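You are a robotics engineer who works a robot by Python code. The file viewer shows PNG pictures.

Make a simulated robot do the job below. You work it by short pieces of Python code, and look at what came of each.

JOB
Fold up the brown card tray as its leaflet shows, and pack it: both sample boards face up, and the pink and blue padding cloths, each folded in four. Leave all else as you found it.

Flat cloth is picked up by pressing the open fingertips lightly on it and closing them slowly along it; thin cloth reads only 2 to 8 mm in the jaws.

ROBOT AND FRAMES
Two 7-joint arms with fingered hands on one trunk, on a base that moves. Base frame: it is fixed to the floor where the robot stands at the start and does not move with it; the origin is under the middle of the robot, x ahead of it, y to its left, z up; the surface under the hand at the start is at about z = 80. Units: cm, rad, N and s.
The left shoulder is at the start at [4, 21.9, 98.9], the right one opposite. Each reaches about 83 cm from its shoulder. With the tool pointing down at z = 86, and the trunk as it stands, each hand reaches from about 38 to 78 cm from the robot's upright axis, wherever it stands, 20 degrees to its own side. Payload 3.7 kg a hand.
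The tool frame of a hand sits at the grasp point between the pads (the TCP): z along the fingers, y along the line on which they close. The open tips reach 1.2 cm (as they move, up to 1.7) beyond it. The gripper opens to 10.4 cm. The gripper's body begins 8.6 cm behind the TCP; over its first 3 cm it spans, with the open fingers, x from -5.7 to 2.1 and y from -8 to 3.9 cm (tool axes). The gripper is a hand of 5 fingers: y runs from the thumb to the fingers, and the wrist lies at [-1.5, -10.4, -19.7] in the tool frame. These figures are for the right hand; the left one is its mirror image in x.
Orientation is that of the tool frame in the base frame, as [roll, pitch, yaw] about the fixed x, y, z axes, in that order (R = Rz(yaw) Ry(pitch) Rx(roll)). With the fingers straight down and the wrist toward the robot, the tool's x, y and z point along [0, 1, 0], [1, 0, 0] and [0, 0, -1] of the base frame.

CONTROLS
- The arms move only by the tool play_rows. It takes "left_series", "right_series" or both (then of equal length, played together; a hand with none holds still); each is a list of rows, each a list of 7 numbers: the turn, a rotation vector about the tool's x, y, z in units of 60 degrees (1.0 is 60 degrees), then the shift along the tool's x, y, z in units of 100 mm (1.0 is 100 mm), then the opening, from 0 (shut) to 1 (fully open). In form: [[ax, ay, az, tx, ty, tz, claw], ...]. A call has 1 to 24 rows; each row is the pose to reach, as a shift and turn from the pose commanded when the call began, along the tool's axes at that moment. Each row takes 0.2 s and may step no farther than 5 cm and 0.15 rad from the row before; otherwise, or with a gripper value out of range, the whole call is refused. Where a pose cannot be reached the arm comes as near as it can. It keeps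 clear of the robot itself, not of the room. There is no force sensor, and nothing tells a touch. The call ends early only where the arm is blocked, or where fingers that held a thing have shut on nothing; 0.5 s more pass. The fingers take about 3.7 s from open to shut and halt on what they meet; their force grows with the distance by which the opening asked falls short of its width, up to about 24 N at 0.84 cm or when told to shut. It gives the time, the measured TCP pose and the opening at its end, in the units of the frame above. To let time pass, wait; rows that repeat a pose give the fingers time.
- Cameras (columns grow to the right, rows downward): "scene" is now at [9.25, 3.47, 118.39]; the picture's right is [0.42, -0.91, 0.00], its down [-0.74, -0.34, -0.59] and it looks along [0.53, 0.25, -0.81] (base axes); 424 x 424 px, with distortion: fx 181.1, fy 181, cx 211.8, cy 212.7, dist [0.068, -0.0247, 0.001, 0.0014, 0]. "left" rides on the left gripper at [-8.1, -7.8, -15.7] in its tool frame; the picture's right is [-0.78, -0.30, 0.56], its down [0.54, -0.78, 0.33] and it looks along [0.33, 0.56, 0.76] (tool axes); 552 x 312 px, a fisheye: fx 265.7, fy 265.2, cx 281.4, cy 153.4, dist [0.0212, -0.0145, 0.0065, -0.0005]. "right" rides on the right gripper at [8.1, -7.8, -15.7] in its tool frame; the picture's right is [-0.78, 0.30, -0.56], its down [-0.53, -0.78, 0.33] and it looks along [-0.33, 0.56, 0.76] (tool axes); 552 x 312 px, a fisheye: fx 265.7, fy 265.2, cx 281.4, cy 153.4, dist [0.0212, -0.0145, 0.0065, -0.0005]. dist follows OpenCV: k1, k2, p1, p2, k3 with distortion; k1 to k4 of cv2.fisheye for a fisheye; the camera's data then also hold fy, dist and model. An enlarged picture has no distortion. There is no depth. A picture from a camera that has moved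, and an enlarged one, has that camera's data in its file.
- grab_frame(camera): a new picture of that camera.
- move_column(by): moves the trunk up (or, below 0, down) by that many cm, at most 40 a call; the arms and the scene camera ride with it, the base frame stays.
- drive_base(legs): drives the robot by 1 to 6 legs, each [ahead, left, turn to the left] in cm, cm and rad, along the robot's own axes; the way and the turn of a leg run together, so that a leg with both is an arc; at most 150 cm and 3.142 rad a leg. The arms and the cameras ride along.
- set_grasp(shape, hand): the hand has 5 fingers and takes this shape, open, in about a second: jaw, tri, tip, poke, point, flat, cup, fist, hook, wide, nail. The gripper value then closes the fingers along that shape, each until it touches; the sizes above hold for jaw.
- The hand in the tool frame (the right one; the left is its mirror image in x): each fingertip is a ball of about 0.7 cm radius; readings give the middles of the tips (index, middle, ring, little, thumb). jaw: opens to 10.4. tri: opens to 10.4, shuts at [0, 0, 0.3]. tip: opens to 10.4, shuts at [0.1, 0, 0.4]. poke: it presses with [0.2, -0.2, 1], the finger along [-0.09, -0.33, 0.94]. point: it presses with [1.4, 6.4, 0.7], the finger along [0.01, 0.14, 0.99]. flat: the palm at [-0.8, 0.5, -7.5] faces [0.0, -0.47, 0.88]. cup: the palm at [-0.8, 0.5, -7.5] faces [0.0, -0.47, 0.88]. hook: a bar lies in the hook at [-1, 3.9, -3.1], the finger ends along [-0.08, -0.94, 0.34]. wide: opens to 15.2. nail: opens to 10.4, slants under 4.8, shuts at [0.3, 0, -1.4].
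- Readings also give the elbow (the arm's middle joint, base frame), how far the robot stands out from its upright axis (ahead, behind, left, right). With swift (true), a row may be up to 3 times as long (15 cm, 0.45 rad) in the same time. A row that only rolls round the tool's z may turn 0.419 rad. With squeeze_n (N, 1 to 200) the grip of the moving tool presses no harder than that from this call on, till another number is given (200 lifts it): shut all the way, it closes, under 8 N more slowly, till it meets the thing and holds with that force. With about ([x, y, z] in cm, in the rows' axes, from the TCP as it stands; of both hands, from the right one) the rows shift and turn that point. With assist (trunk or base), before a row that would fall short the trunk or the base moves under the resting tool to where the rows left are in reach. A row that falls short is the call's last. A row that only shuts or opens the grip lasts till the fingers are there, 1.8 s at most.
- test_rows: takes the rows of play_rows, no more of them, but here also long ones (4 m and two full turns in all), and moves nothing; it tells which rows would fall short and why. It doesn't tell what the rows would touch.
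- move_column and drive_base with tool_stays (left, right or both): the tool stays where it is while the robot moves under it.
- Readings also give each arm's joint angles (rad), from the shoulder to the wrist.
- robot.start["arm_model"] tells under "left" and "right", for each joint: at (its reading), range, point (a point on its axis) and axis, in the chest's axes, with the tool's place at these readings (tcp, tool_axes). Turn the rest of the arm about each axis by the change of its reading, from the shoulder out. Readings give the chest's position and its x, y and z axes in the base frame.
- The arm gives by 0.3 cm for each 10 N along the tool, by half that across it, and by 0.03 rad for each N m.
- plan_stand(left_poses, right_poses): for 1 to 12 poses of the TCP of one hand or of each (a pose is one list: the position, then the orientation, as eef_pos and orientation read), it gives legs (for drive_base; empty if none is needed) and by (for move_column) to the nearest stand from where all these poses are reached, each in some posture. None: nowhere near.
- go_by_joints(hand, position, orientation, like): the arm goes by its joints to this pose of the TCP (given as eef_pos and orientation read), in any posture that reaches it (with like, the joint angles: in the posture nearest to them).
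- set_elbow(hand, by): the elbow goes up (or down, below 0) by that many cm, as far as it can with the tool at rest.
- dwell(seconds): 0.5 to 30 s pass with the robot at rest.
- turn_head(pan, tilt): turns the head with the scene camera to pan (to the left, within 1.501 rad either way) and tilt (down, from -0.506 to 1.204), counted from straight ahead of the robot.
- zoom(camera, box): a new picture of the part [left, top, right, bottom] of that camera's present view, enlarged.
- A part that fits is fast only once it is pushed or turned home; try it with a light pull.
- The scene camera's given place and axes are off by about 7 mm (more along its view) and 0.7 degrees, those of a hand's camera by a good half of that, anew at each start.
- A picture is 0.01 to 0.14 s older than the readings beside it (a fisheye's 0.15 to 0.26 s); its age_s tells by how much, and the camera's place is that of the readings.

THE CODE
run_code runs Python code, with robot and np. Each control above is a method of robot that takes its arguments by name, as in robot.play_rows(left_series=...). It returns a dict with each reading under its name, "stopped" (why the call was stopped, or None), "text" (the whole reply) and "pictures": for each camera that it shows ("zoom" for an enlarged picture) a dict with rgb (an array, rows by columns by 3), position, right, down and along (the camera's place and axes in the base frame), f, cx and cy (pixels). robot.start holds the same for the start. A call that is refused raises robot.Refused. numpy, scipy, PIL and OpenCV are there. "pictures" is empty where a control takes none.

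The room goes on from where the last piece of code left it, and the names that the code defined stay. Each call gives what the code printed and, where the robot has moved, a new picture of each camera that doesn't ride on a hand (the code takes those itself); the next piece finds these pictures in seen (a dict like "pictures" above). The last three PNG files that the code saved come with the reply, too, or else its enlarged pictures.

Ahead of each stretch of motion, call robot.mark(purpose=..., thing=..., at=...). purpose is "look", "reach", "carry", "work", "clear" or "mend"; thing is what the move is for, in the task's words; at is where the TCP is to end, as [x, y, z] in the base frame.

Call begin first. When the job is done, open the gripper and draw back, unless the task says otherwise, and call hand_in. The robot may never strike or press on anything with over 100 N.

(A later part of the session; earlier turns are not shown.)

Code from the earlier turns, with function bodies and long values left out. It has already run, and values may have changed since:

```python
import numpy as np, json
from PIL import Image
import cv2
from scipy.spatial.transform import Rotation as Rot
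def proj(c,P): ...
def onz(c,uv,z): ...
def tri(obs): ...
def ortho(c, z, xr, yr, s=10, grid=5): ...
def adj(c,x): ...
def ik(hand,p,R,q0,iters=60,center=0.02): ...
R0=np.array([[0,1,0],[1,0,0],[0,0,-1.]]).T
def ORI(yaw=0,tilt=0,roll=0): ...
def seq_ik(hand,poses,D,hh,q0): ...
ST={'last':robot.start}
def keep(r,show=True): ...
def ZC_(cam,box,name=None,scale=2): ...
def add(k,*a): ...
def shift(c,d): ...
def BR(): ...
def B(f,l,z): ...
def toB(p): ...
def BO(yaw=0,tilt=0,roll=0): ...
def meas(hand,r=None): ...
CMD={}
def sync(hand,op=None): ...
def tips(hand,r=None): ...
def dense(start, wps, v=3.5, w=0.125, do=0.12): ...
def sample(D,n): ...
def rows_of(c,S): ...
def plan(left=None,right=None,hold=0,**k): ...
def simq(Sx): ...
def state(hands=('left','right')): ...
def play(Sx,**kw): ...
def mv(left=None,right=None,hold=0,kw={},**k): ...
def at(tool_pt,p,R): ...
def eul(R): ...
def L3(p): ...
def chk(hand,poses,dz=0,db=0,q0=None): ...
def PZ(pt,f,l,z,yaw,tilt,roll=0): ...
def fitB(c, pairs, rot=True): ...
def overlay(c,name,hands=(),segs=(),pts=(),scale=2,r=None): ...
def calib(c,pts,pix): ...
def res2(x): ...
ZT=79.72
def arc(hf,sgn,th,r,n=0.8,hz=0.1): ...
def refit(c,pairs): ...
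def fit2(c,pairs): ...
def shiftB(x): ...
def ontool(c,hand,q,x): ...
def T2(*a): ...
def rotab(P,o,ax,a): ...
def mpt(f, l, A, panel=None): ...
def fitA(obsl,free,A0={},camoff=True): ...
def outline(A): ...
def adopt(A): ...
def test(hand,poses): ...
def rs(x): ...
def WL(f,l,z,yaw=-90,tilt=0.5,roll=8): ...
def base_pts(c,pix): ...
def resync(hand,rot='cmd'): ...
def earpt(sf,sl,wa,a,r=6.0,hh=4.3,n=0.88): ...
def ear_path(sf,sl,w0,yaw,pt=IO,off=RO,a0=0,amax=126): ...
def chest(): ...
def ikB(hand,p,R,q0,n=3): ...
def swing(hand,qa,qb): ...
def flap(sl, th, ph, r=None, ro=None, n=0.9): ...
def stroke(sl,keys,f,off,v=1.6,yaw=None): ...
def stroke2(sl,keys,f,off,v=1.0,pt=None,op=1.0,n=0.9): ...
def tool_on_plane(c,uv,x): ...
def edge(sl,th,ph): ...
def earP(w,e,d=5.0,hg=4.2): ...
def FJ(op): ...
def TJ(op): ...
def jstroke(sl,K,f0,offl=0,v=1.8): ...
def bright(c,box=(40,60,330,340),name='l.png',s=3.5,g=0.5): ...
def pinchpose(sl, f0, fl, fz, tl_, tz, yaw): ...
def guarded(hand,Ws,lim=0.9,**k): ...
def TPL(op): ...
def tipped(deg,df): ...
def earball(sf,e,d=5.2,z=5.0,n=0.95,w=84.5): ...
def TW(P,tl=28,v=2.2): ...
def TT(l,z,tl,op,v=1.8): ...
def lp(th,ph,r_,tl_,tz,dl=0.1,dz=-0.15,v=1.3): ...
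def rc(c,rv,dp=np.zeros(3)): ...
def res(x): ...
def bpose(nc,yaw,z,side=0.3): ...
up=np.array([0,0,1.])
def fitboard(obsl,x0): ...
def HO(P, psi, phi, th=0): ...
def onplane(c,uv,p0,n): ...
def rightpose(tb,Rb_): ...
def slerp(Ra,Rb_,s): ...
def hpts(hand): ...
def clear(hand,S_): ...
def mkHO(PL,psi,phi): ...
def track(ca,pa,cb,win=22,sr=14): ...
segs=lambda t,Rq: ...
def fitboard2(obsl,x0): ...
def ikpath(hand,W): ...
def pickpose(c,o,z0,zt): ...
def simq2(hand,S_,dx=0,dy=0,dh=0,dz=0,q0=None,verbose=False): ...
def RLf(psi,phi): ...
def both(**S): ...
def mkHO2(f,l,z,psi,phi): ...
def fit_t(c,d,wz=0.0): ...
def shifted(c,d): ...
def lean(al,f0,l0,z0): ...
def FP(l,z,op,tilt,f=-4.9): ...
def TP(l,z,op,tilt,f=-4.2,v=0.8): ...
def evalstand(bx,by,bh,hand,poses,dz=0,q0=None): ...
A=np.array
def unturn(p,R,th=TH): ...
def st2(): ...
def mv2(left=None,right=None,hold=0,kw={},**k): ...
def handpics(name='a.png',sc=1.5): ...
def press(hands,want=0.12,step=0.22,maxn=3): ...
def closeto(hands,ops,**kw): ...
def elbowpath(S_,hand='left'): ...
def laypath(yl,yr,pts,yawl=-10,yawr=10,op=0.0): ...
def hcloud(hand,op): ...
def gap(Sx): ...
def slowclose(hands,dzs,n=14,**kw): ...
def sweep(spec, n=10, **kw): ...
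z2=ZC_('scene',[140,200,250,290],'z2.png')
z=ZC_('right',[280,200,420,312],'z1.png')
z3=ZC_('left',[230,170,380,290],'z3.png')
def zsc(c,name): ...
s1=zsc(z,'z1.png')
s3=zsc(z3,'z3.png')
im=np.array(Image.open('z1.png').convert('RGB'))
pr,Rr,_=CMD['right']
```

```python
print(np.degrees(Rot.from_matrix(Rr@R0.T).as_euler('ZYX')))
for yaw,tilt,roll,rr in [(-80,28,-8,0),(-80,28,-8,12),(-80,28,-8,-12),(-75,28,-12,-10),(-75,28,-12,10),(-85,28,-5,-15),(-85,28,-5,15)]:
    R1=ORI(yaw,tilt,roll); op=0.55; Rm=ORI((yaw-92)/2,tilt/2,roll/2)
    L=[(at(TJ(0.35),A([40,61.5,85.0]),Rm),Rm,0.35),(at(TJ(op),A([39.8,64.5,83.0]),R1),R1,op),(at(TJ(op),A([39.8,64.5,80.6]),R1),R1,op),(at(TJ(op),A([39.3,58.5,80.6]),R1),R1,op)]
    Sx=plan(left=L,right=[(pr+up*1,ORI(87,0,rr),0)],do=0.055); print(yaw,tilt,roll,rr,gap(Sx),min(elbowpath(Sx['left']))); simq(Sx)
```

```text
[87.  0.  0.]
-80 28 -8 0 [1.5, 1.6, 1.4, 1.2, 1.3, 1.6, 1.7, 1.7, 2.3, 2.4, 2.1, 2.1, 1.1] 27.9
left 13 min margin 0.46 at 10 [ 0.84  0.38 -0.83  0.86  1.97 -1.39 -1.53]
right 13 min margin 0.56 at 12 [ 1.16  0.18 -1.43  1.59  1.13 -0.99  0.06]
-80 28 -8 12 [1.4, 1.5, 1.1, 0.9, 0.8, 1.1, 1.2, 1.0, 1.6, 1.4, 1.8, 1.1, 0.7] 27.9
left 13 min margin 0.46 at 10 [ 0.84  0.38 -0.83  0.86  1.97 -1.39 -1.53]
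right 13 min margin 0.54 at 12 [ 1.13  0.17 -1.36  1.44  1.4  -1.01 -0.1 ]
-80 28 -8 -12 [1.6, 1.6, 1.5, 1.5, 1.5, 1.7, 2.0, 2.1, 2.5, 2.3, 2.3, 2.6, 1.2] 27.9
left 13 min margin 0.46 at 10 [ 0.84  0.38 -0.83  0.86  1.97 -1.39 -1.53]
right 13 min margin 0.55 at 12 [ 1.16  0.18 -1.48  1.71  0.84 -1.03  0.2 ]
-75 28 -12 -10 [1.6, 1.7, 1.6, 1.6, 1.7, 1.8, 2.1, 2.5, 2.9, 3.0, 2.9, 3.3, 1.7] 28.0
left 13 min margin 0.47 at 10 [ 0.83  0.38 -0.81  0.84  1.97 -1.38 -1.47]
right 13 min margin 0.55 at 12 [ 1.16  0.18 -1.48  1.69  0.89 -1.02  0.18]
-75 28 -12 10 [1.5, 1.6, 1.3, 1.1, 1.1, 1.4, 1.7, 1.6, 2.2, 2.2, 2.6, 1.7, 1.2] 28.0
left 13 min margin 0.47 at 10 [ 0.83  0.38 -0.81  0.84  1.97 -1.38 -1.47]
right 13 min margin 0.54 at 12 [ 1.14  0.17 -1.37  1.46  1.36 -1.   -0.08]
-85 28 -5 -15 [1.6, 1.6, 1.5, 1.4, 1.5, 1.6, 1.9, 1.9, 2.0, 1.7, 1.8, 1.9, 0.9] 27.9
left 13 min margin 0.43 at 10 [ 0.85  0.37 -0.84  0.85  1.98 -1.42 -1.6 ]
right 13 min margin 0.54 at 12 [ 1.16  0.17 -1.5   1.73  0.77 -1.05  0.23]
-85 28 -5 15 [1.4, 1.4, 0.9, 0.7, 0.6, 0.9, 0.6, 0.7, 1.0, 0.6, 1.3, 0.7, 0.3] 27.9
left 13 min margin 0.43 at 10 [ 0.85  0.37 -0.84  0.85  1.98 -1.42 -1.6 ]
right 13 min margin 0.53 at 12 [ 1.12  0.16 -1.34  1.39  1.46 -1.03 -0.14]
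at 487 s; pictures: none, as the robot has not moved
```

```python
R1=ORI(-80,28,-8); op=0.5; Rm=ORI(-86,14,-4)
L=[(at(TJ(0.3),A([40,61.5,85.0]),Rm),Rm,0.3),(at(TJ(op),A([39.3,64.7,83.5]),R1),R1,op),(at(TJ(op),A([39.0,64.7,80.9]),R1),R1,op)]
Sx=plan(left=L,right=[(pr+up*0.8,Rr,0)],do=0.055); print(gap(Sx))
print(robot.test_rows(left_series=rows_of(CMD['left'],Sx['left']))['text'][:200])
robot.mark(purpose='mend',thing='pink padding cloth: thumb under both layers',at=[float(x) for x in L[-1][0]])
play(Sx); st2()
a,b=handpics('a.png',1.6); z=ZC_('right',[270,190,410,312],'z1.png'); z3=ZC_('left',[200,120,380,290],'z3.png')
```

```text
[1.6, 1.5, 1.2, 1.3, 1.7, 1.6, 1.7, 1.8, 1.6, 1.2]
every row is in reach
left fingertips at the last pose, as now bent (base frame): [[39.2, 60.5, 82.9], [40.7, 60.8, 82.7], [42.3, 61.6, 82.6], [43.9, 62.2, 83.5], [39.3, 62.0, 82.5]]
left t 493.3 [39.49 61.79 82.68] dev [-0.05 -0.07 -0.03] w 5.02 elbow [12.91, 78.49, 105.6] q [ 1.02  0.51 -1.28  0.73  2.42 -1.38 -1.74]
    tips [[39.33, 58.64, 83.95], [41.11, 58.87, 83.78], [42.67, 59.22, 83.87], [39.03, 64.45, 80.89]]
right t 493.3 [30.9  59.13 88.64] dev [ 0.02  0.17 -0.01] w 0.29 elbow [30.9, 19.1, 111.01] q [ 1.28  0.2  -1.59  1.59  1.21 -0.86  0.13]
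    tips [[30.18, 60.03, 88.22], [32.11, 59.83, 88.34], [33.62, 59.25, 88.61], [31.03, 58.88, 88.59]]
at 493 s; pictures: scene, a.png, z1.png, z3.png
```

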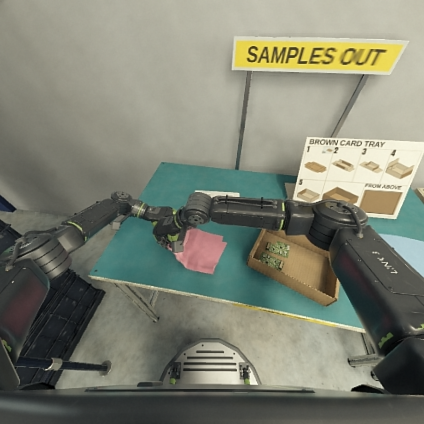

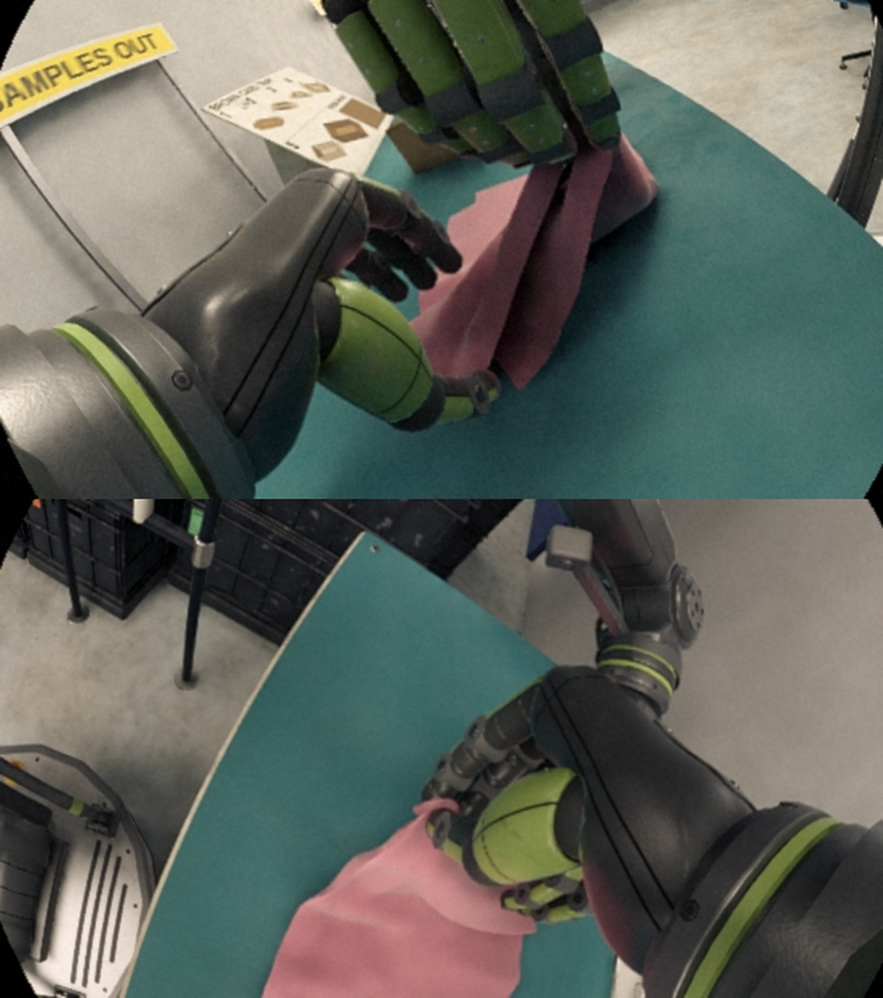

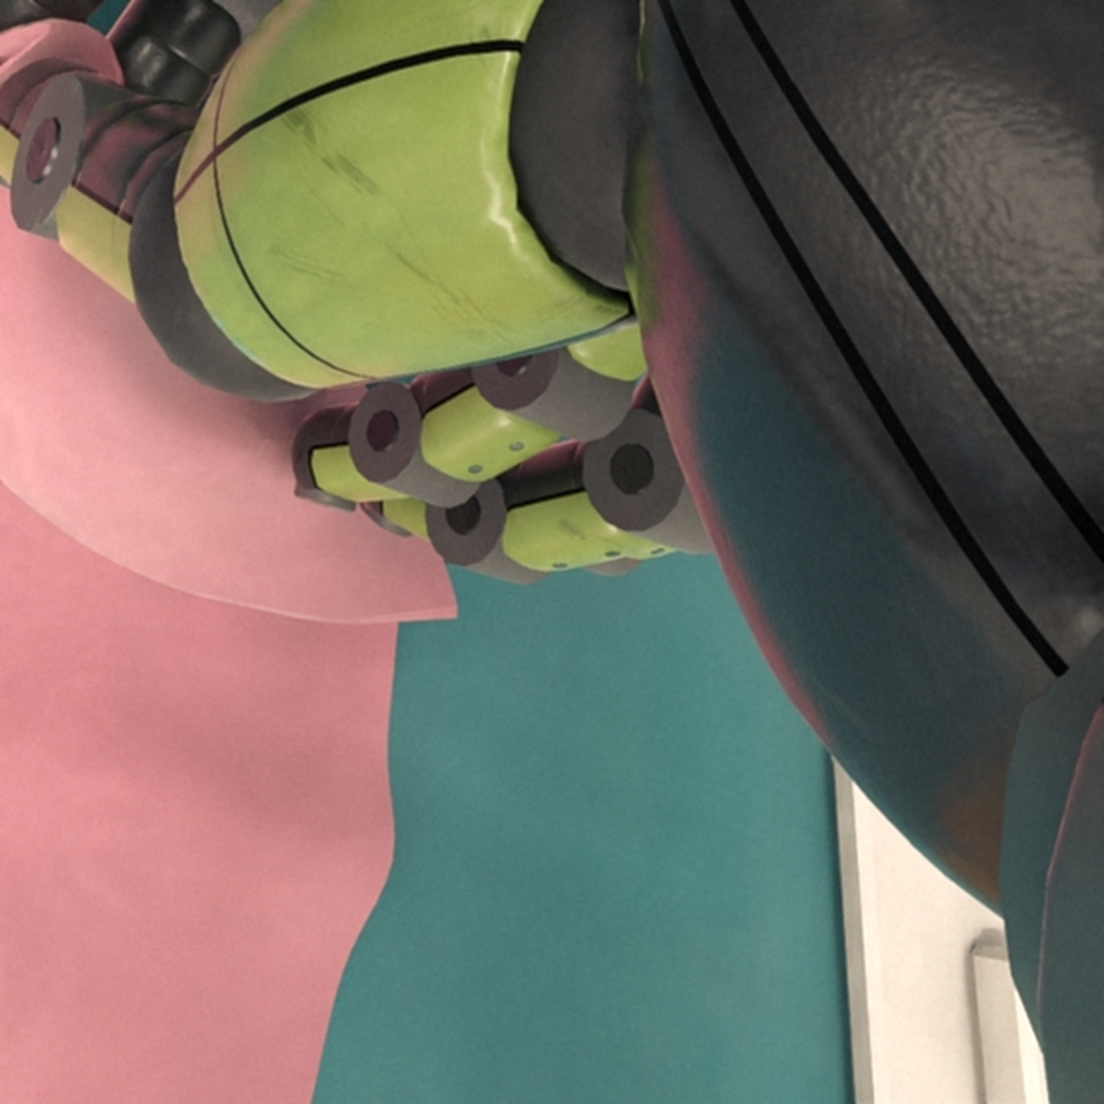

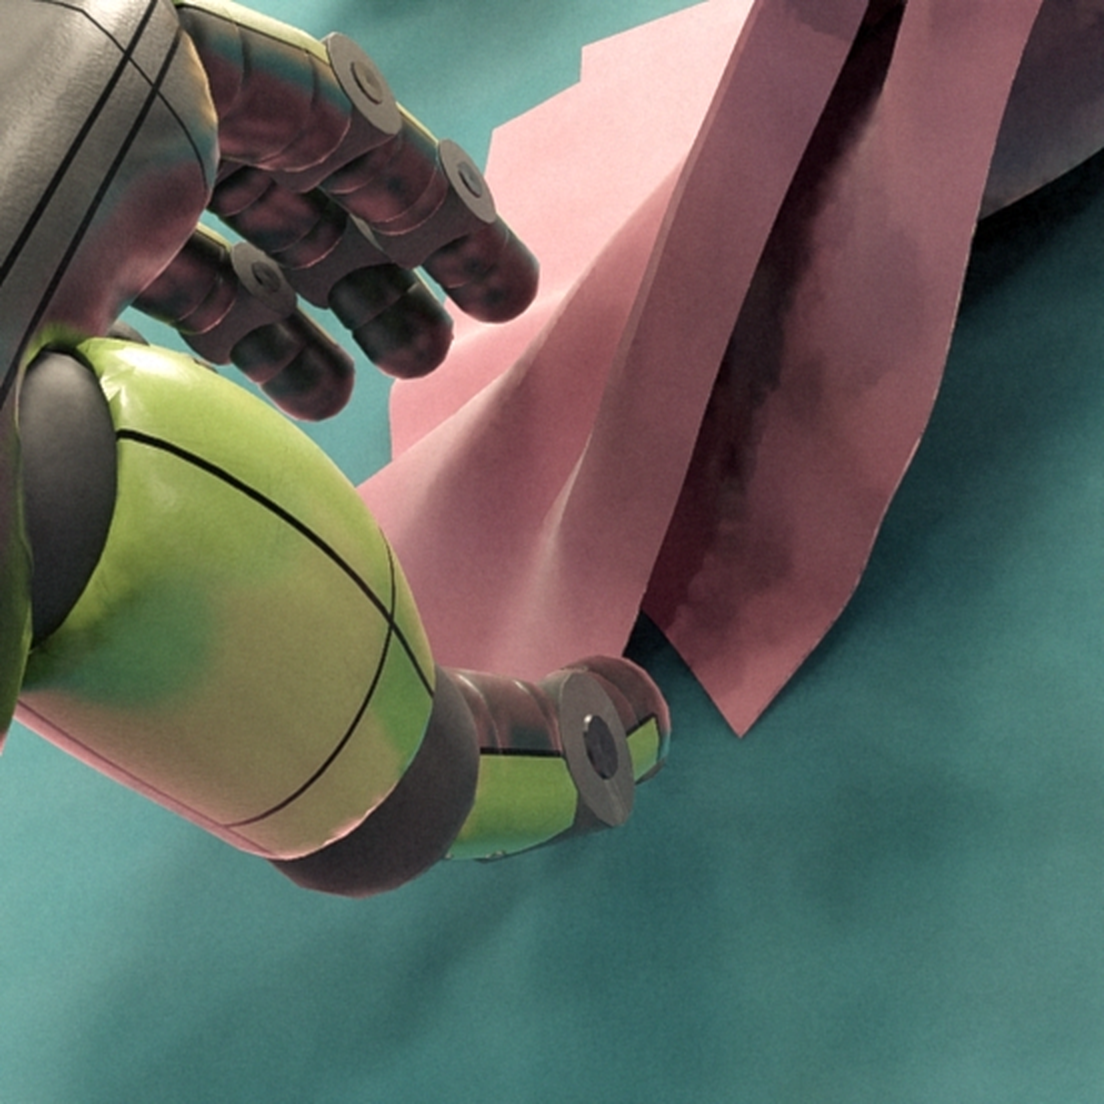

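```python
s3=0.5
for nm,uv in [('lower corner',(740,737)),('lower e1',(850,600)),('lower e2',(925,430)),('lower e3',(975,230)),('lower far edge',(645,612)),('top e0',(622,655)),('top e1',(690,470)),('top e2',(770,230))]:
    print(nm,[onz(z3,A(uv)*s3,zz).round(1).tolist() for zz in (79.9,81,82.5,84,86)])
print('cam',z3['position'])
print('top far edge in right cam',[onz(z,A((456,617))*0.5,zz).round(1).tolist() for zz in (79.9,81,82.5)])
z2=ZC_('scene',[140,200,250,290],'z2.png'); z4=ZC_('left',[260,60,440,240],'z4.png')
```

```text
lower corner [[37.7, 64.7, 79.9], [37.2, 65.5, 81.0], [36.5, 66.7, 82.5], [35.8, 67.9, 84.0], [34.8, 69.4, 86.0]]
lower e1 [[36.0, 63.1, 79.9], [35.7, 64.1, 81.0], [35.1, 65.5, 82.5], [34.6, 66.8, 84.0], [33.9, 68.6, 86.0]]
lower e2 [[34.6, 60.7, 79.9], [34.4, 61.9, 81.0], [34.0, 63.5, 82.5], [33.6, 65.1, 84.0], [33.1, 67.2, 86.0]]
lower e3 [[33.2, 56.9, 79.9], [33.1, 58.4, 81.0], [32.8, 60.4, 82.5], [32.6, 62.4, 84.0], [32.3, 65.1, 86.0]]
lower far edge [[39.0, 62.2, 79.9], [38.4, 63.3, 81.0], [37.6, 64.7, 82.5], [36.7, 66.2, 84.0], [35.6, 68.1, 86.0]]
top e0 [[39.4, 62.9, 79.9], [38.7, 63.9, 81.0], [37.8, 65.2, 82.5], [37.0, 66.6, 84.0], [35.8, 68.4, 86.0]]
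top e1 [[38.2, 59.8, 79.9], [37.7, 61.0, 81.0], [36.9, 62.7, 82.5], [36.2, 64.4, 84.0], [35.2, 66.7, 86.0]]
top e2 [[36.5, 54.6, 79.9], [36.1, 56.3, 81.0], [35.5, 58.5, 82.5], [35.0, 60.8, 84.0], [34.2, 63.8, 86.0]]
cam [31.21 75.61 93.88]
top far edge in right cam [[46.5, 58.0, 79.9], [45.4, 57.7, 81.0], [44.0, 57.3, 82.5]]
at 493 s; pictures: z2.png, z4.png
```

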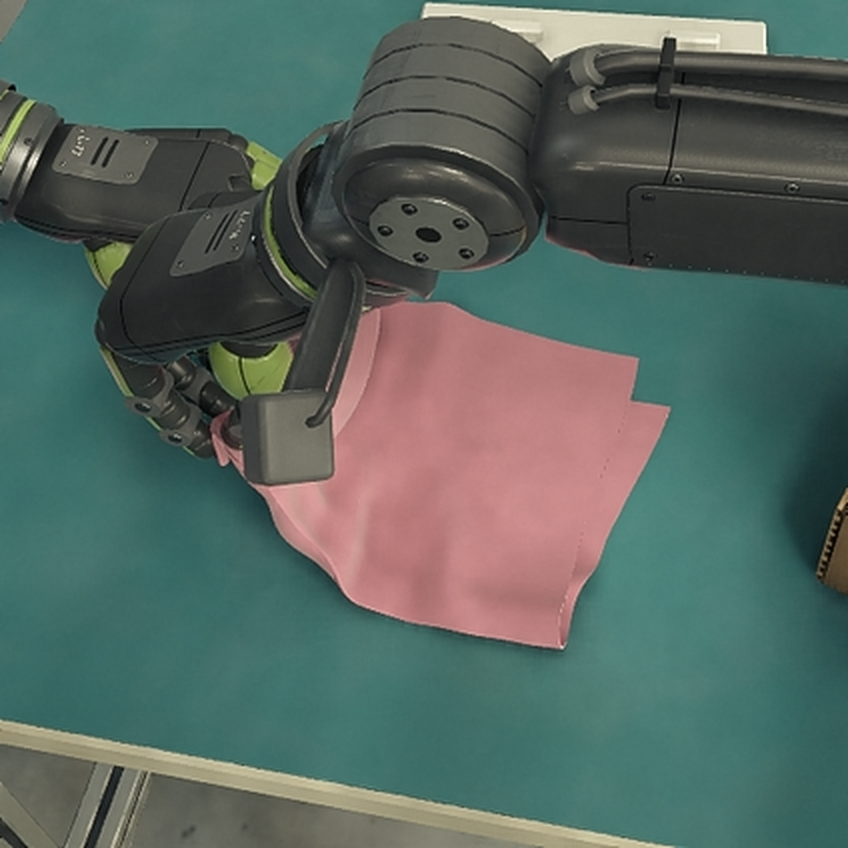

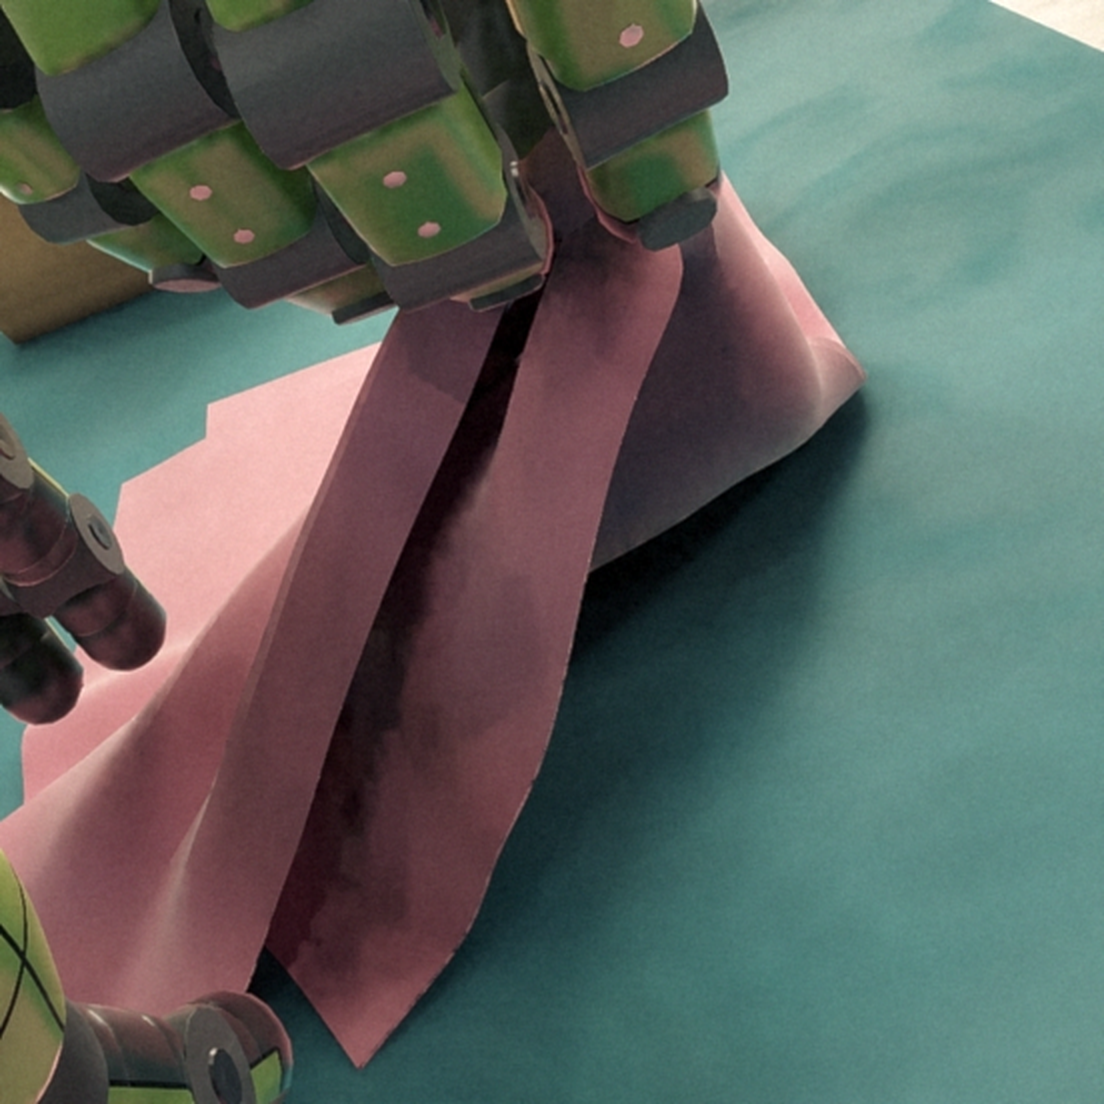

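```python
pr,Rr,_=CMD['right']
def gap1(a,b):
    Ca=hcloud('left',a[2]); Cb=hcloud('right',b[2]); return float((np.linalg.norm((a[0]+Ca[:,:3]@a[1].T)[:,None]-(b[0]+Cb[:,:3]@b[1].T)[None],axis=2)-Ca[:,3][:,None]-Cb[:,3][None]).min())
r=ST['last']; cp=np.array(r['chest position']); cR=np.array(r['chest axes']).T
if abs(np.arctan2(cR[1,0],cR[0,0])-r['robot x, y, heading'][2])>0.05: cR=cR.T
def marg(hd,p,R,n=3):
    q=np.array(ST['last'][hd+'_joint angles']); p0,R0_,_=CMD[hd]
    for s in np.linspace(1/n,1,n):
        Rs=Rot.from_rotvec(Rot.from_matrix(R@R0_.T).as_rotvec()*s).as_matrix()@R0_
        q,ep,er,m=ik(hd,cR.T@(p0+s*(p-p0)-cp),cR.T@Rs,q,iters=20,center=0.01)
    return m if ep<.3 and er<.02 else -1
for rr in (0,-20,-35,-50): print('right roll',rr,round(marg('right',pr,ORI(87,0,rr)),2), round(marg('right',pr,ORI(87,25,rr)),2))
out=[]
for yaw in (-80,-65,-50,-35):
  for tilt in (20,35,50):
    for roll in (-10,-25,-40):
        R1=ORI(yaw,tilt,roll); op=0.5; p=at(TJ(op),A([34.6,61.5,80.7]),R1)
        C=hcloud('left',op); P=p+C[:,:3]@R1.T; low=np.sort(P[:,2]-C[:,3])[1]-ZT
        g=[round(gap1((p,R1,op),(pr+up*dz,ORI(87,tr,rr),0)),1) for dz,tr,rr in ((0,0,0),(0,0,-35),(0,25,-35),(2,0,0),(2,25,-35))]
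        print(yaw,tilt,roll,'m %.2f low %.1f'%(marg('left',p,R1),low),g,'index',(p+R1@A([-0.6,3.3,0.3])).round(1))
```

```text
right roll 0 0.56 0.77
right roll -20 0.54 0.6
right roll -35 0.49 0.55
right roll -50 0.43 0.59
-80 20 -10 m 0.70 low 2.0 [0.2, 0.2, -0.8, -0.8, 0.6] index [35.1 55.2 83. ]
-80 20 -25 m 0.39 low 0.8 [0.9, 1.0, 0.9, 0.2, 2.0] index [35.1 55.3 83.2]
-80 20 -40 m -1.00 low 0.4 [2.4, 3.2, 3.2, 2.0, 4.1] index [35.2 55.3 83.3]
-80 35 -10 m 0.54 low 1.9 [-0.4, 0.6, 1.5, 0.8, 1.4] index [35.  56.  84.6]
-80 35 -25 m 0.18 low 1.7 [-0.6, 1.1, 1.6, 1.0, 2.8] index [35.  56.1 84.7]
-80 35 -40 m -1.00 low 1.4 [0.7, 2.5, 2.1, 1.5, 3.8] index [35.  56.2 84.8]
-80 50 -10 m 0.30 low 1.3 [-0.3, 0.1, 0.3, 0.2, 1.6] index [34.8 57.2 85.9]
-80 50 -25 m -1.00 low 1.2 [-0.7, 0.3, 0.7, -0.0, 2.2] index [34.8 57.3 86. ]
-80 50 -40 m -1.00 low 0.3 [-0.3, 1.1, 1.5, 0.1, 2.9] index [34.8 57.4 86.1]
-65 20 -10 m 0.82 low 2.0 [0.4, 0.0, -0.6, -0.8, 1.1] index [36.7 55.6 83. ]
-65 20 -25 m 0.66 low 0.8 [0.9, 1.4, 1.7, 0.5, 2.6] index [36.7 55.6 83.2]
-65 20 -40 m 0.28 low 0.4 [2.6, 3.7, 4.0, 2.6, 4.8] index [36.8 55.7 83.3]
-65 35 -10 m 0.66 low 1.9 [-0.7, 0.5, 1.5, 0.8, 1.4] index [36.4 56.3 84.6]
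-65 35 -25 m 0.51 low 1.7 [-0.7, 1.6, 2.0, 1.2, 3.3] index [36.4 56.4 84.7]
-65 35 -40 m -1.00 low 1.4 [0.5, 2.7, 2.5, 1.4, 4.2] index [36.4 56.5 84.8]
-65 50 -10 m 0.55 low 1.3 [-0.6, 0.2, 0.4, 0.1, 2.0] index [35.9 57.4 85.9]
-65 50 -25 m 0.29 low 1.2 [-0.2, 0.7, 1.1, 0.2, 2.6] index [35.8 57.5 86. ]
-65 50 -40 m -1.00 low 0.3 [-0.1, 1.4, 2.0, 0.2, 3.3] index [35.9 57.6 86.1]
-50 20 -10 m 0.90 low 2.0 [0.5, 0.2, 0.3, -0.8, 1.5] index [38.2 56.3 83. ]
-50 20 -25 m 0.75 low 0.8 [1.1, 2.0, 2.6, 1.1, 3.3] index [38.2 56.4 83.2]
-50 20 -40 m 0.60 low 0.4 [2.7, 4.2, 4.9, 3.2, 5.6] index [38.2 56.5 83.3]
-50 35 -10 m 0.68 low 1.9 [-0.6, 0.5, 1.6, 0.8, 1.4] index [37.6 56.9 84.6]
-50 35 -25 m 0.62 low 1.7 [-0.4, 2.0, 2.4, 1.2, 3.5] index [37.6 57.  84.7]
-50 35 -40 m 0.47 low 1.4 [0.7, 3.0, 3.1, 1.6, 4.7] index [37.6 57.1 84.8]
-50 50 -10 m 0.55 low 1.3 [-0.2, 0.6, 0.7, 0.2, 2.4] index [36.9 57.8 85.9]
-50 50 -25 m 0.53 low 1.2 [-0.1, 1.1, 1.5, 0.1, 2.8] index [36.8 58.  86. ]
-50 50 -40 m 0.24 low 0.3 [0.3, 1.7, 2.4, 0.5, 3.6] index [36.8 58.1 86.1]
-35 20 -10 m 0.82 low 2.0 [0.5, -0.5, 0.9, -0.9, 1.2] index [39.4 57.4 83. ]
-35 20 -25 m 0.80 low 0.8 [1.2, 2.0, 3.4, 1.5, 4.0] index [39.4 57.5 83.2]
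-35 20 -40 m 0.67 low 0.4 [3.0, 4.8, 5.5, 3.9, 6.3] index [39.4 57.6 83.3]
-35 35 -10 m 0.74 low 1.9 [-0.3, 0.4, 1.6, 0.8, 1.5] index [38.7 57.9 84.6]
-35 35 -25 m 0.63 low 1.7 [-0.0, 2.3, 2.9, 1.4, 3.8] index [38.7 58.  84.7]
-35 35 -40 m 0.58 low 1.4 [1.2, 3.3, 3.7, 2.0, 5.2] index [38.7 58.1 84.8]
-35 50 -10 m 0.58 low 1.3 [-0.2, 0.9, 1.2, 0.2, 2.3] index [37.7 58.6 85.9]
-35 50 -25 m 0.53 low 1.2 [0.1, 1.3, 2.0, 0.2, 3.1] index [37.7 58.7 86. ]
-35 50 -40 m 0.51 low 0.3 [0.8, 2.0, 2.9, 1.0, 4.0] index [37.6 58.8 86.1]
at 493 s; pictures: none, as the robot has not moved
```

```python
def thumbpath(pts):
    return [(at(TJ(op),A(p,float),ORI(*o)),ORI(*o),op,v) for p,o,op,v in pts]
for O in [(-50,28,-30),(-45,25,-33),(-50,30,-35)]:
  for rr in (0,-15,-25):
    Om=tuple((A(O)+A((-80,28,-8)))/2)
    L=thumbpath([((38.3,67.3,81.8),Om,0.65,2.0),((33.6,66.5,81.0),O,0.8,2.0),((33.6,61.8,80.7),O,0.8,1.5),((35.5,60.0,80.8),O,0.8,1.2),((37.5,60.0,82.5),O,0.7,1.2)])
    Sx=plan(left=L,right=[(pr,ORI(87,0,rr),0)],do=0.055)
    Sx['right']=[(pr,ORI(87,0,rr*min(1,(i+1)/5)),0) for i in range(len(Sx['left']))]
    low=min(np.sort((p+hcloud('left',o)[:,:3]@R.T)[:,2]-hcloud('left',o)[:,3])[1] for p,R,o in Sx['left'])-ZT
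    print(O,rr,gap(Sx),'low %.1f'%low,min(elbowpath(Sx['left'])))
  simq(Sx)
```

```text
(-50, 28, -30) 0 [1.9, 2.8, 2.9, 2.1, 1.6, 1.4, 1.3, 0.4, 0.7, 0.6, 0.9, 1.2, 1.4] low 2.1 21.8
(-50, 28, -30) -15 [1.9, 2.7, 3.4, 2.7, 2.1, 1.5, 1.3, 1.7, 2.0, 1.9, 1.6, 2.4, 2.8] low 2.1 21.8
(-50, 28, -30) -25 [1.9, 2.8, 3.5, 3.0, 2.6, 2.0, 1.9, 2.5, 1.8, 2.0, 1.8, 2.5, 3.1] low 2.1 21.8
left 13 min margin 0.49 at 0 [ 0.69  0.42 -0.59  0.99  1.92 -1.3  -1.09]
right 13 min margin 0.52 at 4 [ 1.12  0.15 -1.54  1.8   0.53 -1.13  0.28]
(-45, 25, -33) 0 [2.0, 3.0, 3.3, 2.7, 2.3, 2.1, 2.0, 1.3, 1.2, 1.0, 1.4, 1.4, 1.7] low 2.1 21.4
(-45, 25, -33) -15 [2.0, 3.0, 3.8, 3.4, 3.0, 2.5, 2.3, 2.6, 2.4, 2.2, 2.1, 2.6, 3.1] low 2.1 21.4
(-45, 25, -33) -25 [2.1, 3.1, 3.9, 3.6, 3.5, 3.1, 2.9, 3.1, 2.5, 2.3, 2.3, 2.9, 3.4] low 2.1 21.4
left 13 min margin 0.49 at 0 [ 0.68  0.44 -0.6   1.02  1.9  -1.25 -0.99]
right 13 min margin 0.52 at 4 [ 1.12  0.15 -1.54  1.8   0.53 -1.13  0.28]
(-50, 30, -35) 0 [1.9, 2.8, 2.8, 2.0, 1.3, 1.0, 1.4, 1.0, 0.9, 1.2, 1.4, 1.8, 2.2] low 1.9 24.0
(-50, 30, -35) -15 [1.9, 2.9, 3.3, 2.8, 2.4, 1.8, 1.4, 1.7, 2.2, 2.6, 2.3, 3.1, 3.5] low 1.9 24.0
(-50, 30, -35) -25 [1.9, 2.9, 3.7, 3.2, 2.8, 2.2, 1.9, 2.2, 2.4, 2.7, 2.5, 3.2, 3.9] low 1.9 24.0
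left 13 min margin 0.46 at 2 [ 0.73  0.37 -0.55  0.83  1.95 -1.42 -1.14]
right 13 min margin 0.52 at 4 [ 1.12  0.15 -1.54  1.8   0.53 -1.13  0.28]
at 493 s; pictures: none, as the robot has not moved
```

```python
O=(-46,27,-33); Om=tuple((A(O)+A((-80,28,-8)))/2); rr=-15
L=thumbpath([((38.3,67.3,81.8),Om,0.65,2.0),((33.6,66.0,81.1),O,0.8,2.0)])
Sx=plan(left=L,right=[(pr,ORI(87,0,rr),0)],do=0.055); print(gap(Sx))
print(robot.test_rows(left_series=rows_of(CMD['left'],Sx['left']),right_series=rows_of(CMD['right'],Sx['right']))['text'][:60])
robot.mark(purpose='mend',thing='pink padding cloth: thumb under both layers',at=[float(x) for x in L[-1][0]])
play(Sx); st2()
a,b=handpics('a.png',1.6); z3=ZC_('left',[230,70,420,280],'z3.png'); z=ZC_('right',[230,170,410,312],'z1.png')
```

```text
[1.9, 2.8, 3.7, 3.2, 2.8, 2.3]
every row is in reach
left fingertips at the last pose, as n
left t 495.1 [36.75 62.95 83.55] dev [ 0.05 -0.03  0.01] w 8.26 elbow [6.2, 82.71, 103.58] q [ 0.83  0.71 -1.12  1.03  2.48 -1.14 -1.27]
    tips [[39.26, 59.31, 85.71], [40.52, 60.12, 84.9], [42.02, 61.02, 84.51], [33.65, 65.95, 81.04]]
right t 495.1 [30.87 59.12 88.7 ] dev [-0.01  0.16  0.05] w 0.29 elbow [30.9, 19.7, 111.09] q [ 1.29  0.18 -1.65  1.74  0.81 -0.94  0.36]
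    tips [[30.28, 60.02, 88.09], [32.12, 59.82, 88.71], [33.51, 59.24, 89.37], [31.0, 58.87, 88.69]]
at 495 s; pictures: scene, a.png, z3.png, z1.png
```

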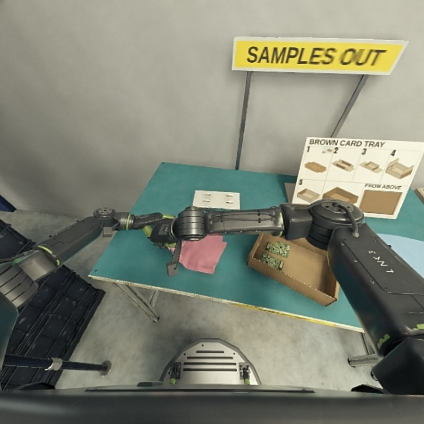

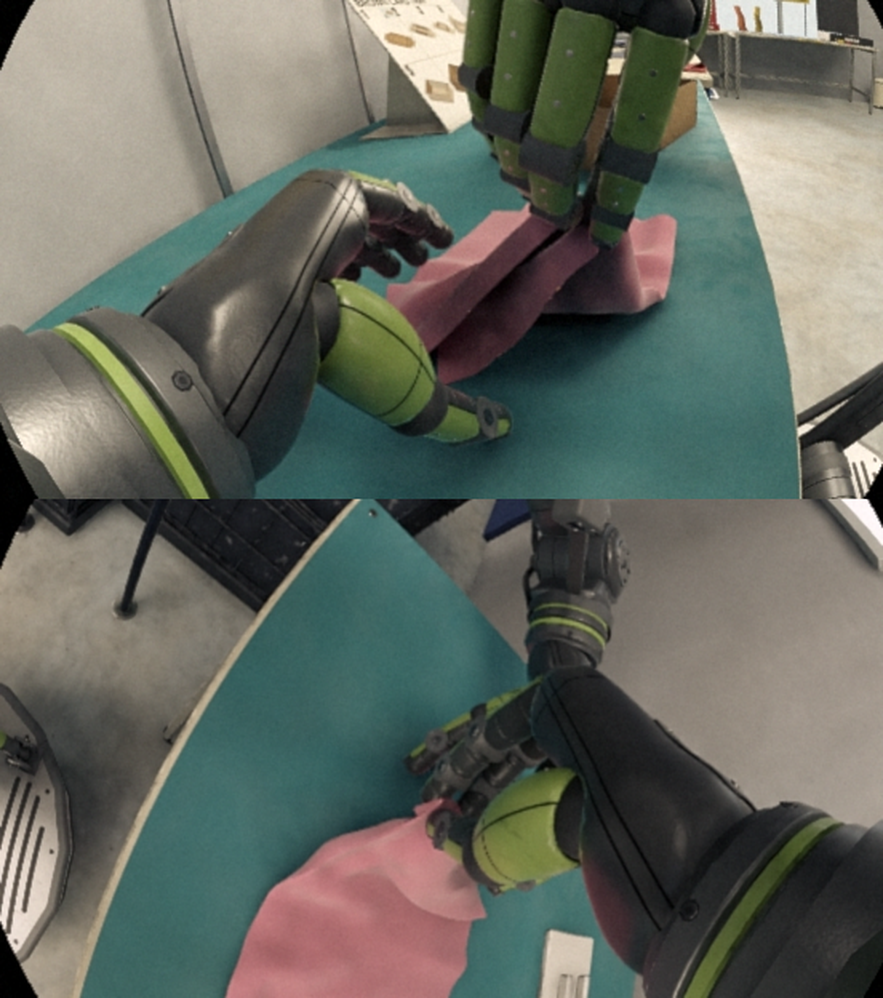

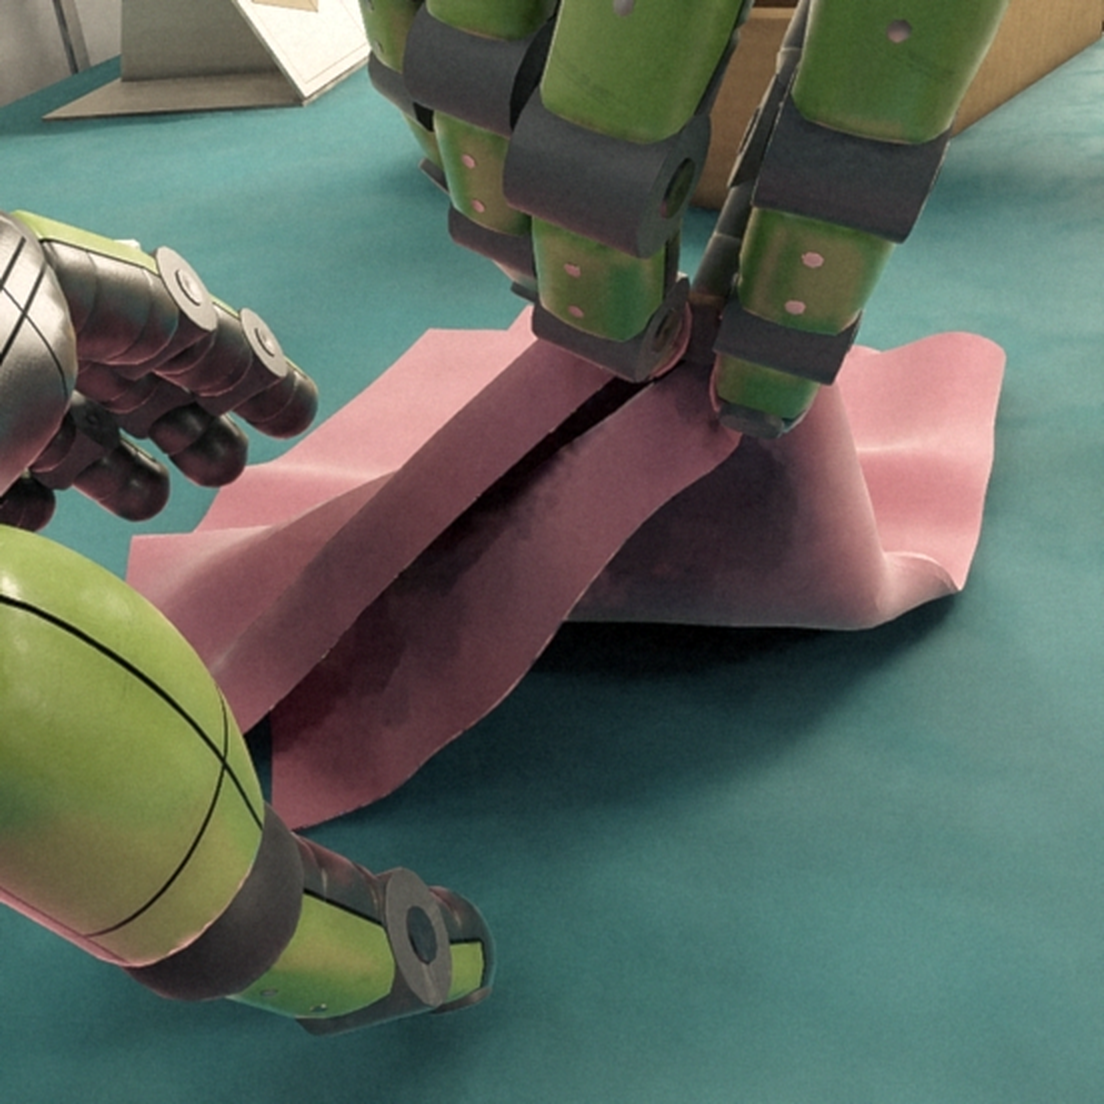

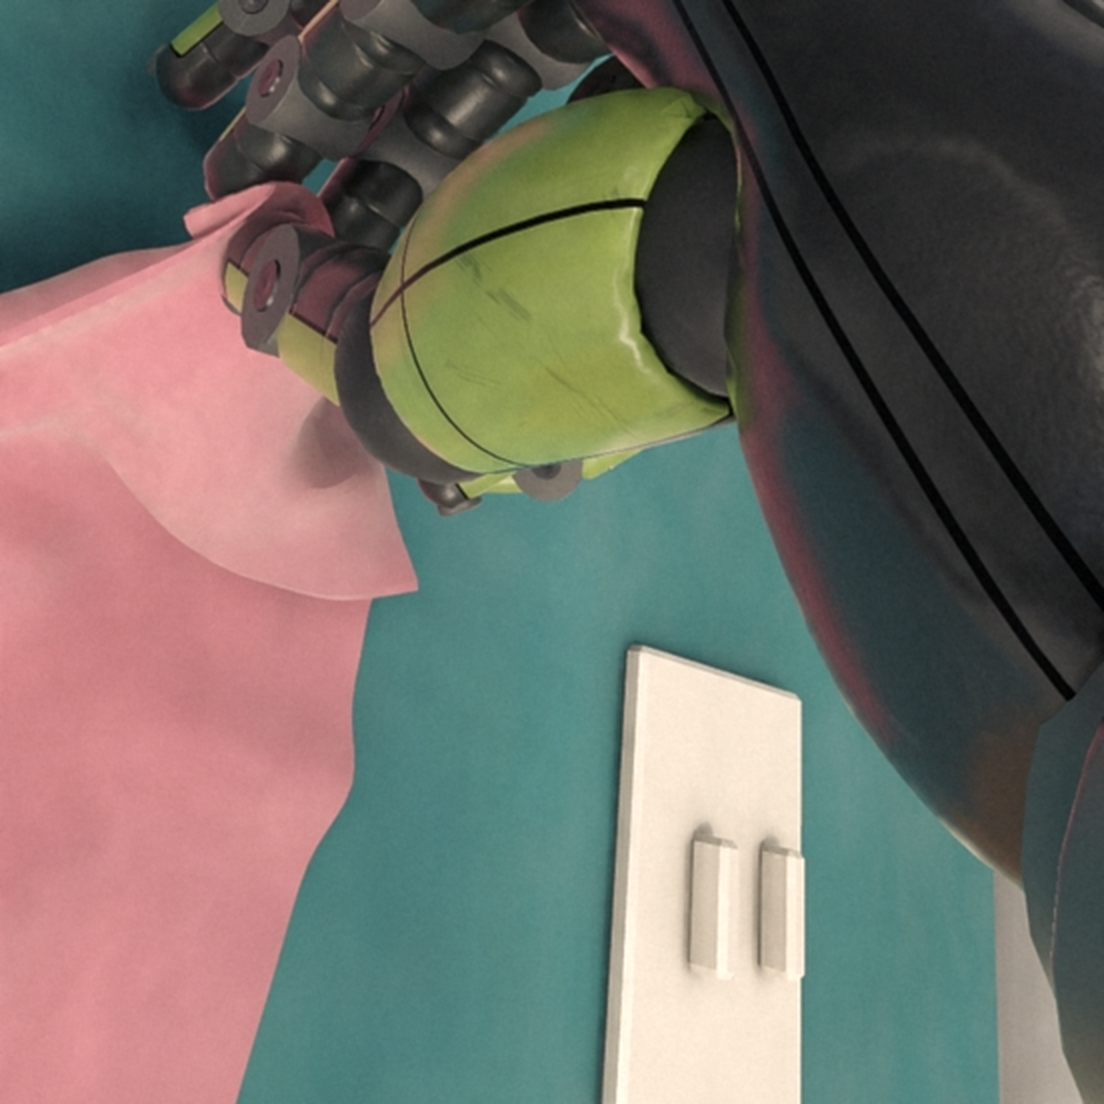

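```python
def curve3d(c1,P1,c2,P2,s=0.5):
    P2=A(P2,float); t=np.linspace(0,len(P2)-1,200); D=np.c_[np.interp(t,range(len(P2)),P2[:,0]),np.interp(t,range(len(P2)),P2[:,1])]
    for uv in P1:
        best=min(((lambda r:(r[1][0],r[0]))(tri([(c1,A(uv)*s),(c2,d*s)])) for d in D[::2]),key=lambda x:x[0]); print(uv,best[1].round(1),round(best[0],2))
print('cam',z3['position'])
curve3d(z3,[(300,828),(390,793),(470,725),(530,670),(570,615),(620,545),(680,490)],z4,[(362,1066),(470,930),(500,850),(540,770),(575,640),(590,570),(620,450),(680,290)])
print('top'); curve3d(z3,[(245,732),(330,650),(400,572),(480,497),(560,425)],z4,[(250,985),(267,945),(320,780),(380,610),(450,450),(503,310)])
print('far lower',tri([(z3,A((272,713))*.5),(z4,A((267,945))*.5)]))
```

```text
cam [27.5  75.25 95.76]
(300, 828) [34.7 67.  84.1] 0.0
(390, 793) [34.9 64.7 82.3] 0.0
(470, 725) [33.4 64.6 84.1] 0.01
(530, 670) [32.7 64.  84.7] 0.01
(570, 615) [32.  64.2 86.1] 0.0
(620, 545) [30.9 65.2 88. ] 0.0
(680, 490) [30.7 63.8 87.7] 0.12
top
(245, 732) [37.3 64.8 82.9] 0.0
(330, 650) [35.6 64.4 84.7] 0.0
(400, 572) [33.6 65.4 87.2] 0.0
(480, 497) [32.2 65.8 88.8] 0.0
(560, 425) [32.1 63.7 88.3] 0.16
far lower (array([39.12, 62.  , 79.96]), array([0.17, 0.17]))
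at 495 s; pictures: none, as the robot has not moved
```

```python
im=np.array(Image.open('z3.png').convert('RGB'))
for P in [(33.6,66,81.05),(33.3,64,80.7),(33.2,62,80.7),(33.2,60,80.7),(34.2,59.5,80.7),(35.5,59.5,80.8),(36.5,59.5,81.5),(37.5,59.5,82.5)]:
    uv=proj(z3,A([P]))[0]*2; d=np.linalg.norm(A(P)-z3['position']); cv2.circle(im,(int(uv[0]),int(uv[1])),int(0.7/d*z3['f']*2),(255,255,0),1); cv2.putText(im,str(P[:2]),(int(uv[0])+8,int(uv[1])),0,0.45,(255,255,255),1)
Image.fromarray(im).save('o.png')
for uv in [(300,828),(390,793),(470,725),(530,670),(570,615),(620,545)]: print(uv,[onz(z3,A(uv)*.5,zz).round(1).tolist() for zz in (79.9,81,82,83,84.5)])
for uv in [(570,620),(870,628),(960,588)]: print('back',onz(z3,A(uv)*.5,80.2).round(1))
```

```text
(300, 828) [[37.3, 64.0, 79.9], [36.7, 64.8, 81.0], [36.0, 65.5, 82.0], [35.4, 66.2, 83.0], [34.5, 67.3, 84.5]]
(390, 793) [[36.2, 62.8, 79.9], [35.6, 63.6, 81.0], [35.1, 64.4, 82.0], [34.5, 65.2, 83.0], [33.7, 66.4, 84.5]]
(470, 725) [[35.5, 60.8, 79.9], [35.0, 61.8, 81.0], [34.5, 62.7, 82.0], [34.0, 63.6, 83.0], [33.2, 65.0, 84.5]]
(530, 670) [[35.0, 59.0, 79.9], [34.5, 60.2, 81.0], [34.0, 61.2, 82.0], [33.5, 62.2, 83.0], [32.8, 63.7, 84.5]]
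(570, 615) [[34.8, 57.2, 79.9], [34.3, 58.5, 81.0], [33.9, 59.6, 82.0], [33.4, 60.8, 83.0], [32.7, 62.5, 84.5]]
(620, 545) [[34.6, 54.7, 79.9], [34.1, 56.1, 81.0], [33.6, 57.4, 82.0], [33.2, 58.7, 83.0], [32.5, 60.6, 84.5]]
back [34.6 57.7 80.2]
back [29.4 56.3 80.2]
back [28.1 54.7 80.2]
at 495 s; pictures: o.png
```

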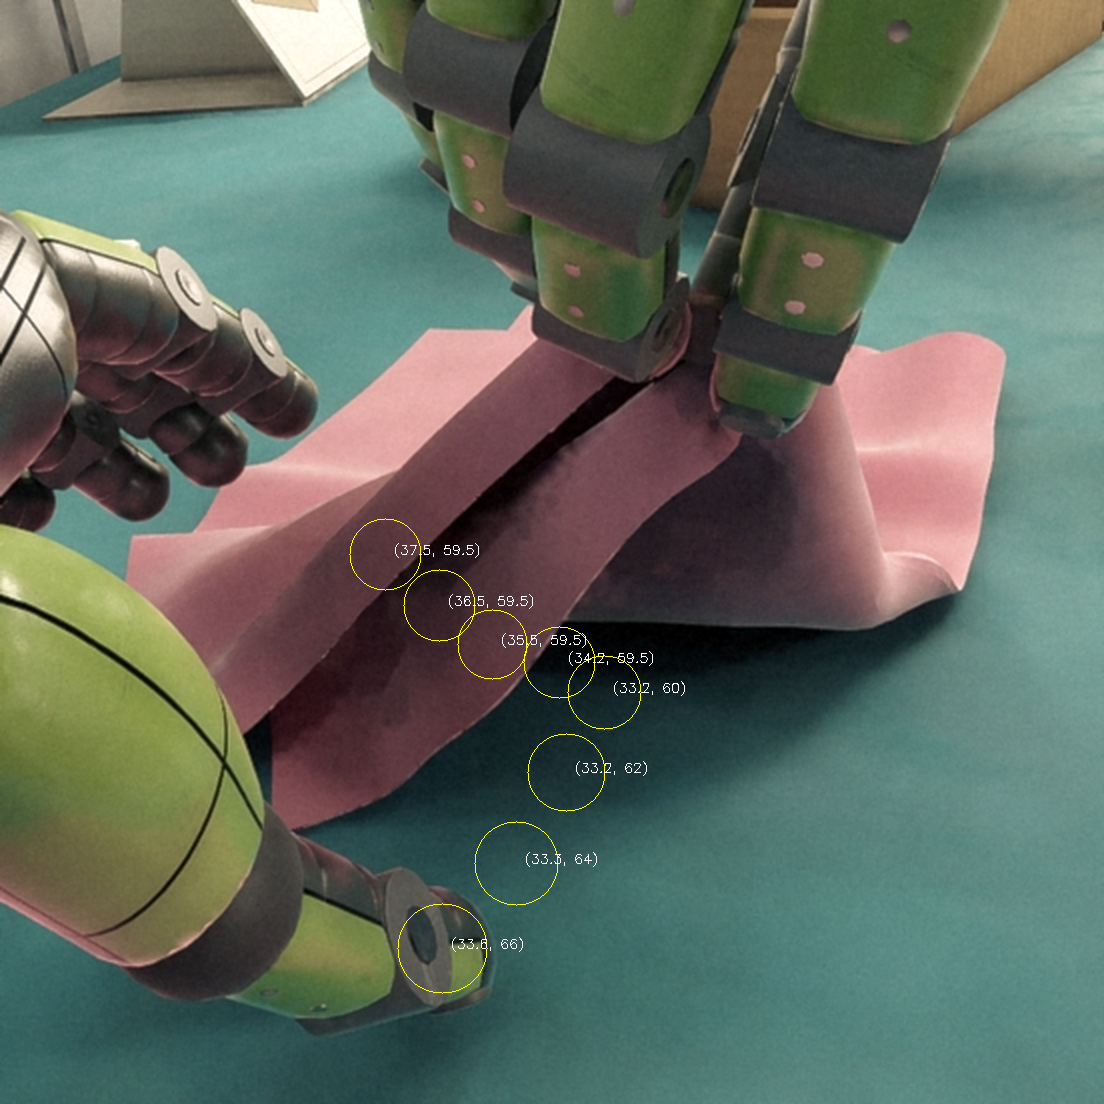

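```python
L=thumbpath([((33.1,63.0,80.7),O,0.8,1.6),((33.4,60.6,80.7),O,0.8,1.4),((35.6,60.0,80.9),O,0.75,1.2),((36.8,59.8,81.8),O,0.7,1.0)])
Sx=plan(left=L,do=0.055); print(gap(both(left=Sx['left'],right=[tuple(CMD['right'])])))
robot.mark(purpose='reach',thing='pink padding cloth, both layers of the far corner',at=[float(x) for x in L[-1][0]])
play(Sx); st2()
a,b=handpics('a.png',1.6); z3=ZC_('left',[220,90,410,290],'z3.png'); z=ZC_('right',[230,170,410,312],'z1.png')
```

```text
[1.7, 1.9, 2.0, 1.8, 1.9, 2.3, 2.7]
left t 497.0 [39.56 57.04 84.04] dev [-0.02 -0.08  0.04] w 7.39 elbow [8.8, 80.19, 102.7] q [ 0.85  0.59 -1.12  1.04  2.41 -1.04 -1.19]
    tips [[41.74, 53.78, 86.0], [43.06, 54.38, 85.17], [44.46, 55.32, 84.75], [36.79, 59.62, 81.78]]
right t 497.0 [30.85 59.14 88.72] dev [-0.03  0.18  0.07] w 0.29 elbow [30.9, 19.78, 111.1] q [ 1.29  0.18 -1.65  1.74  0.81 -0.95  0.36]
    tips [[30.26, 60.04, 88.11], [32.1, 59.84, 88.73], [33.49, 59.26, 89.39], [30.98, 58.89, 88.71]]
at 498 s; pictures: scene, a.png, z3.png, z1.png
```

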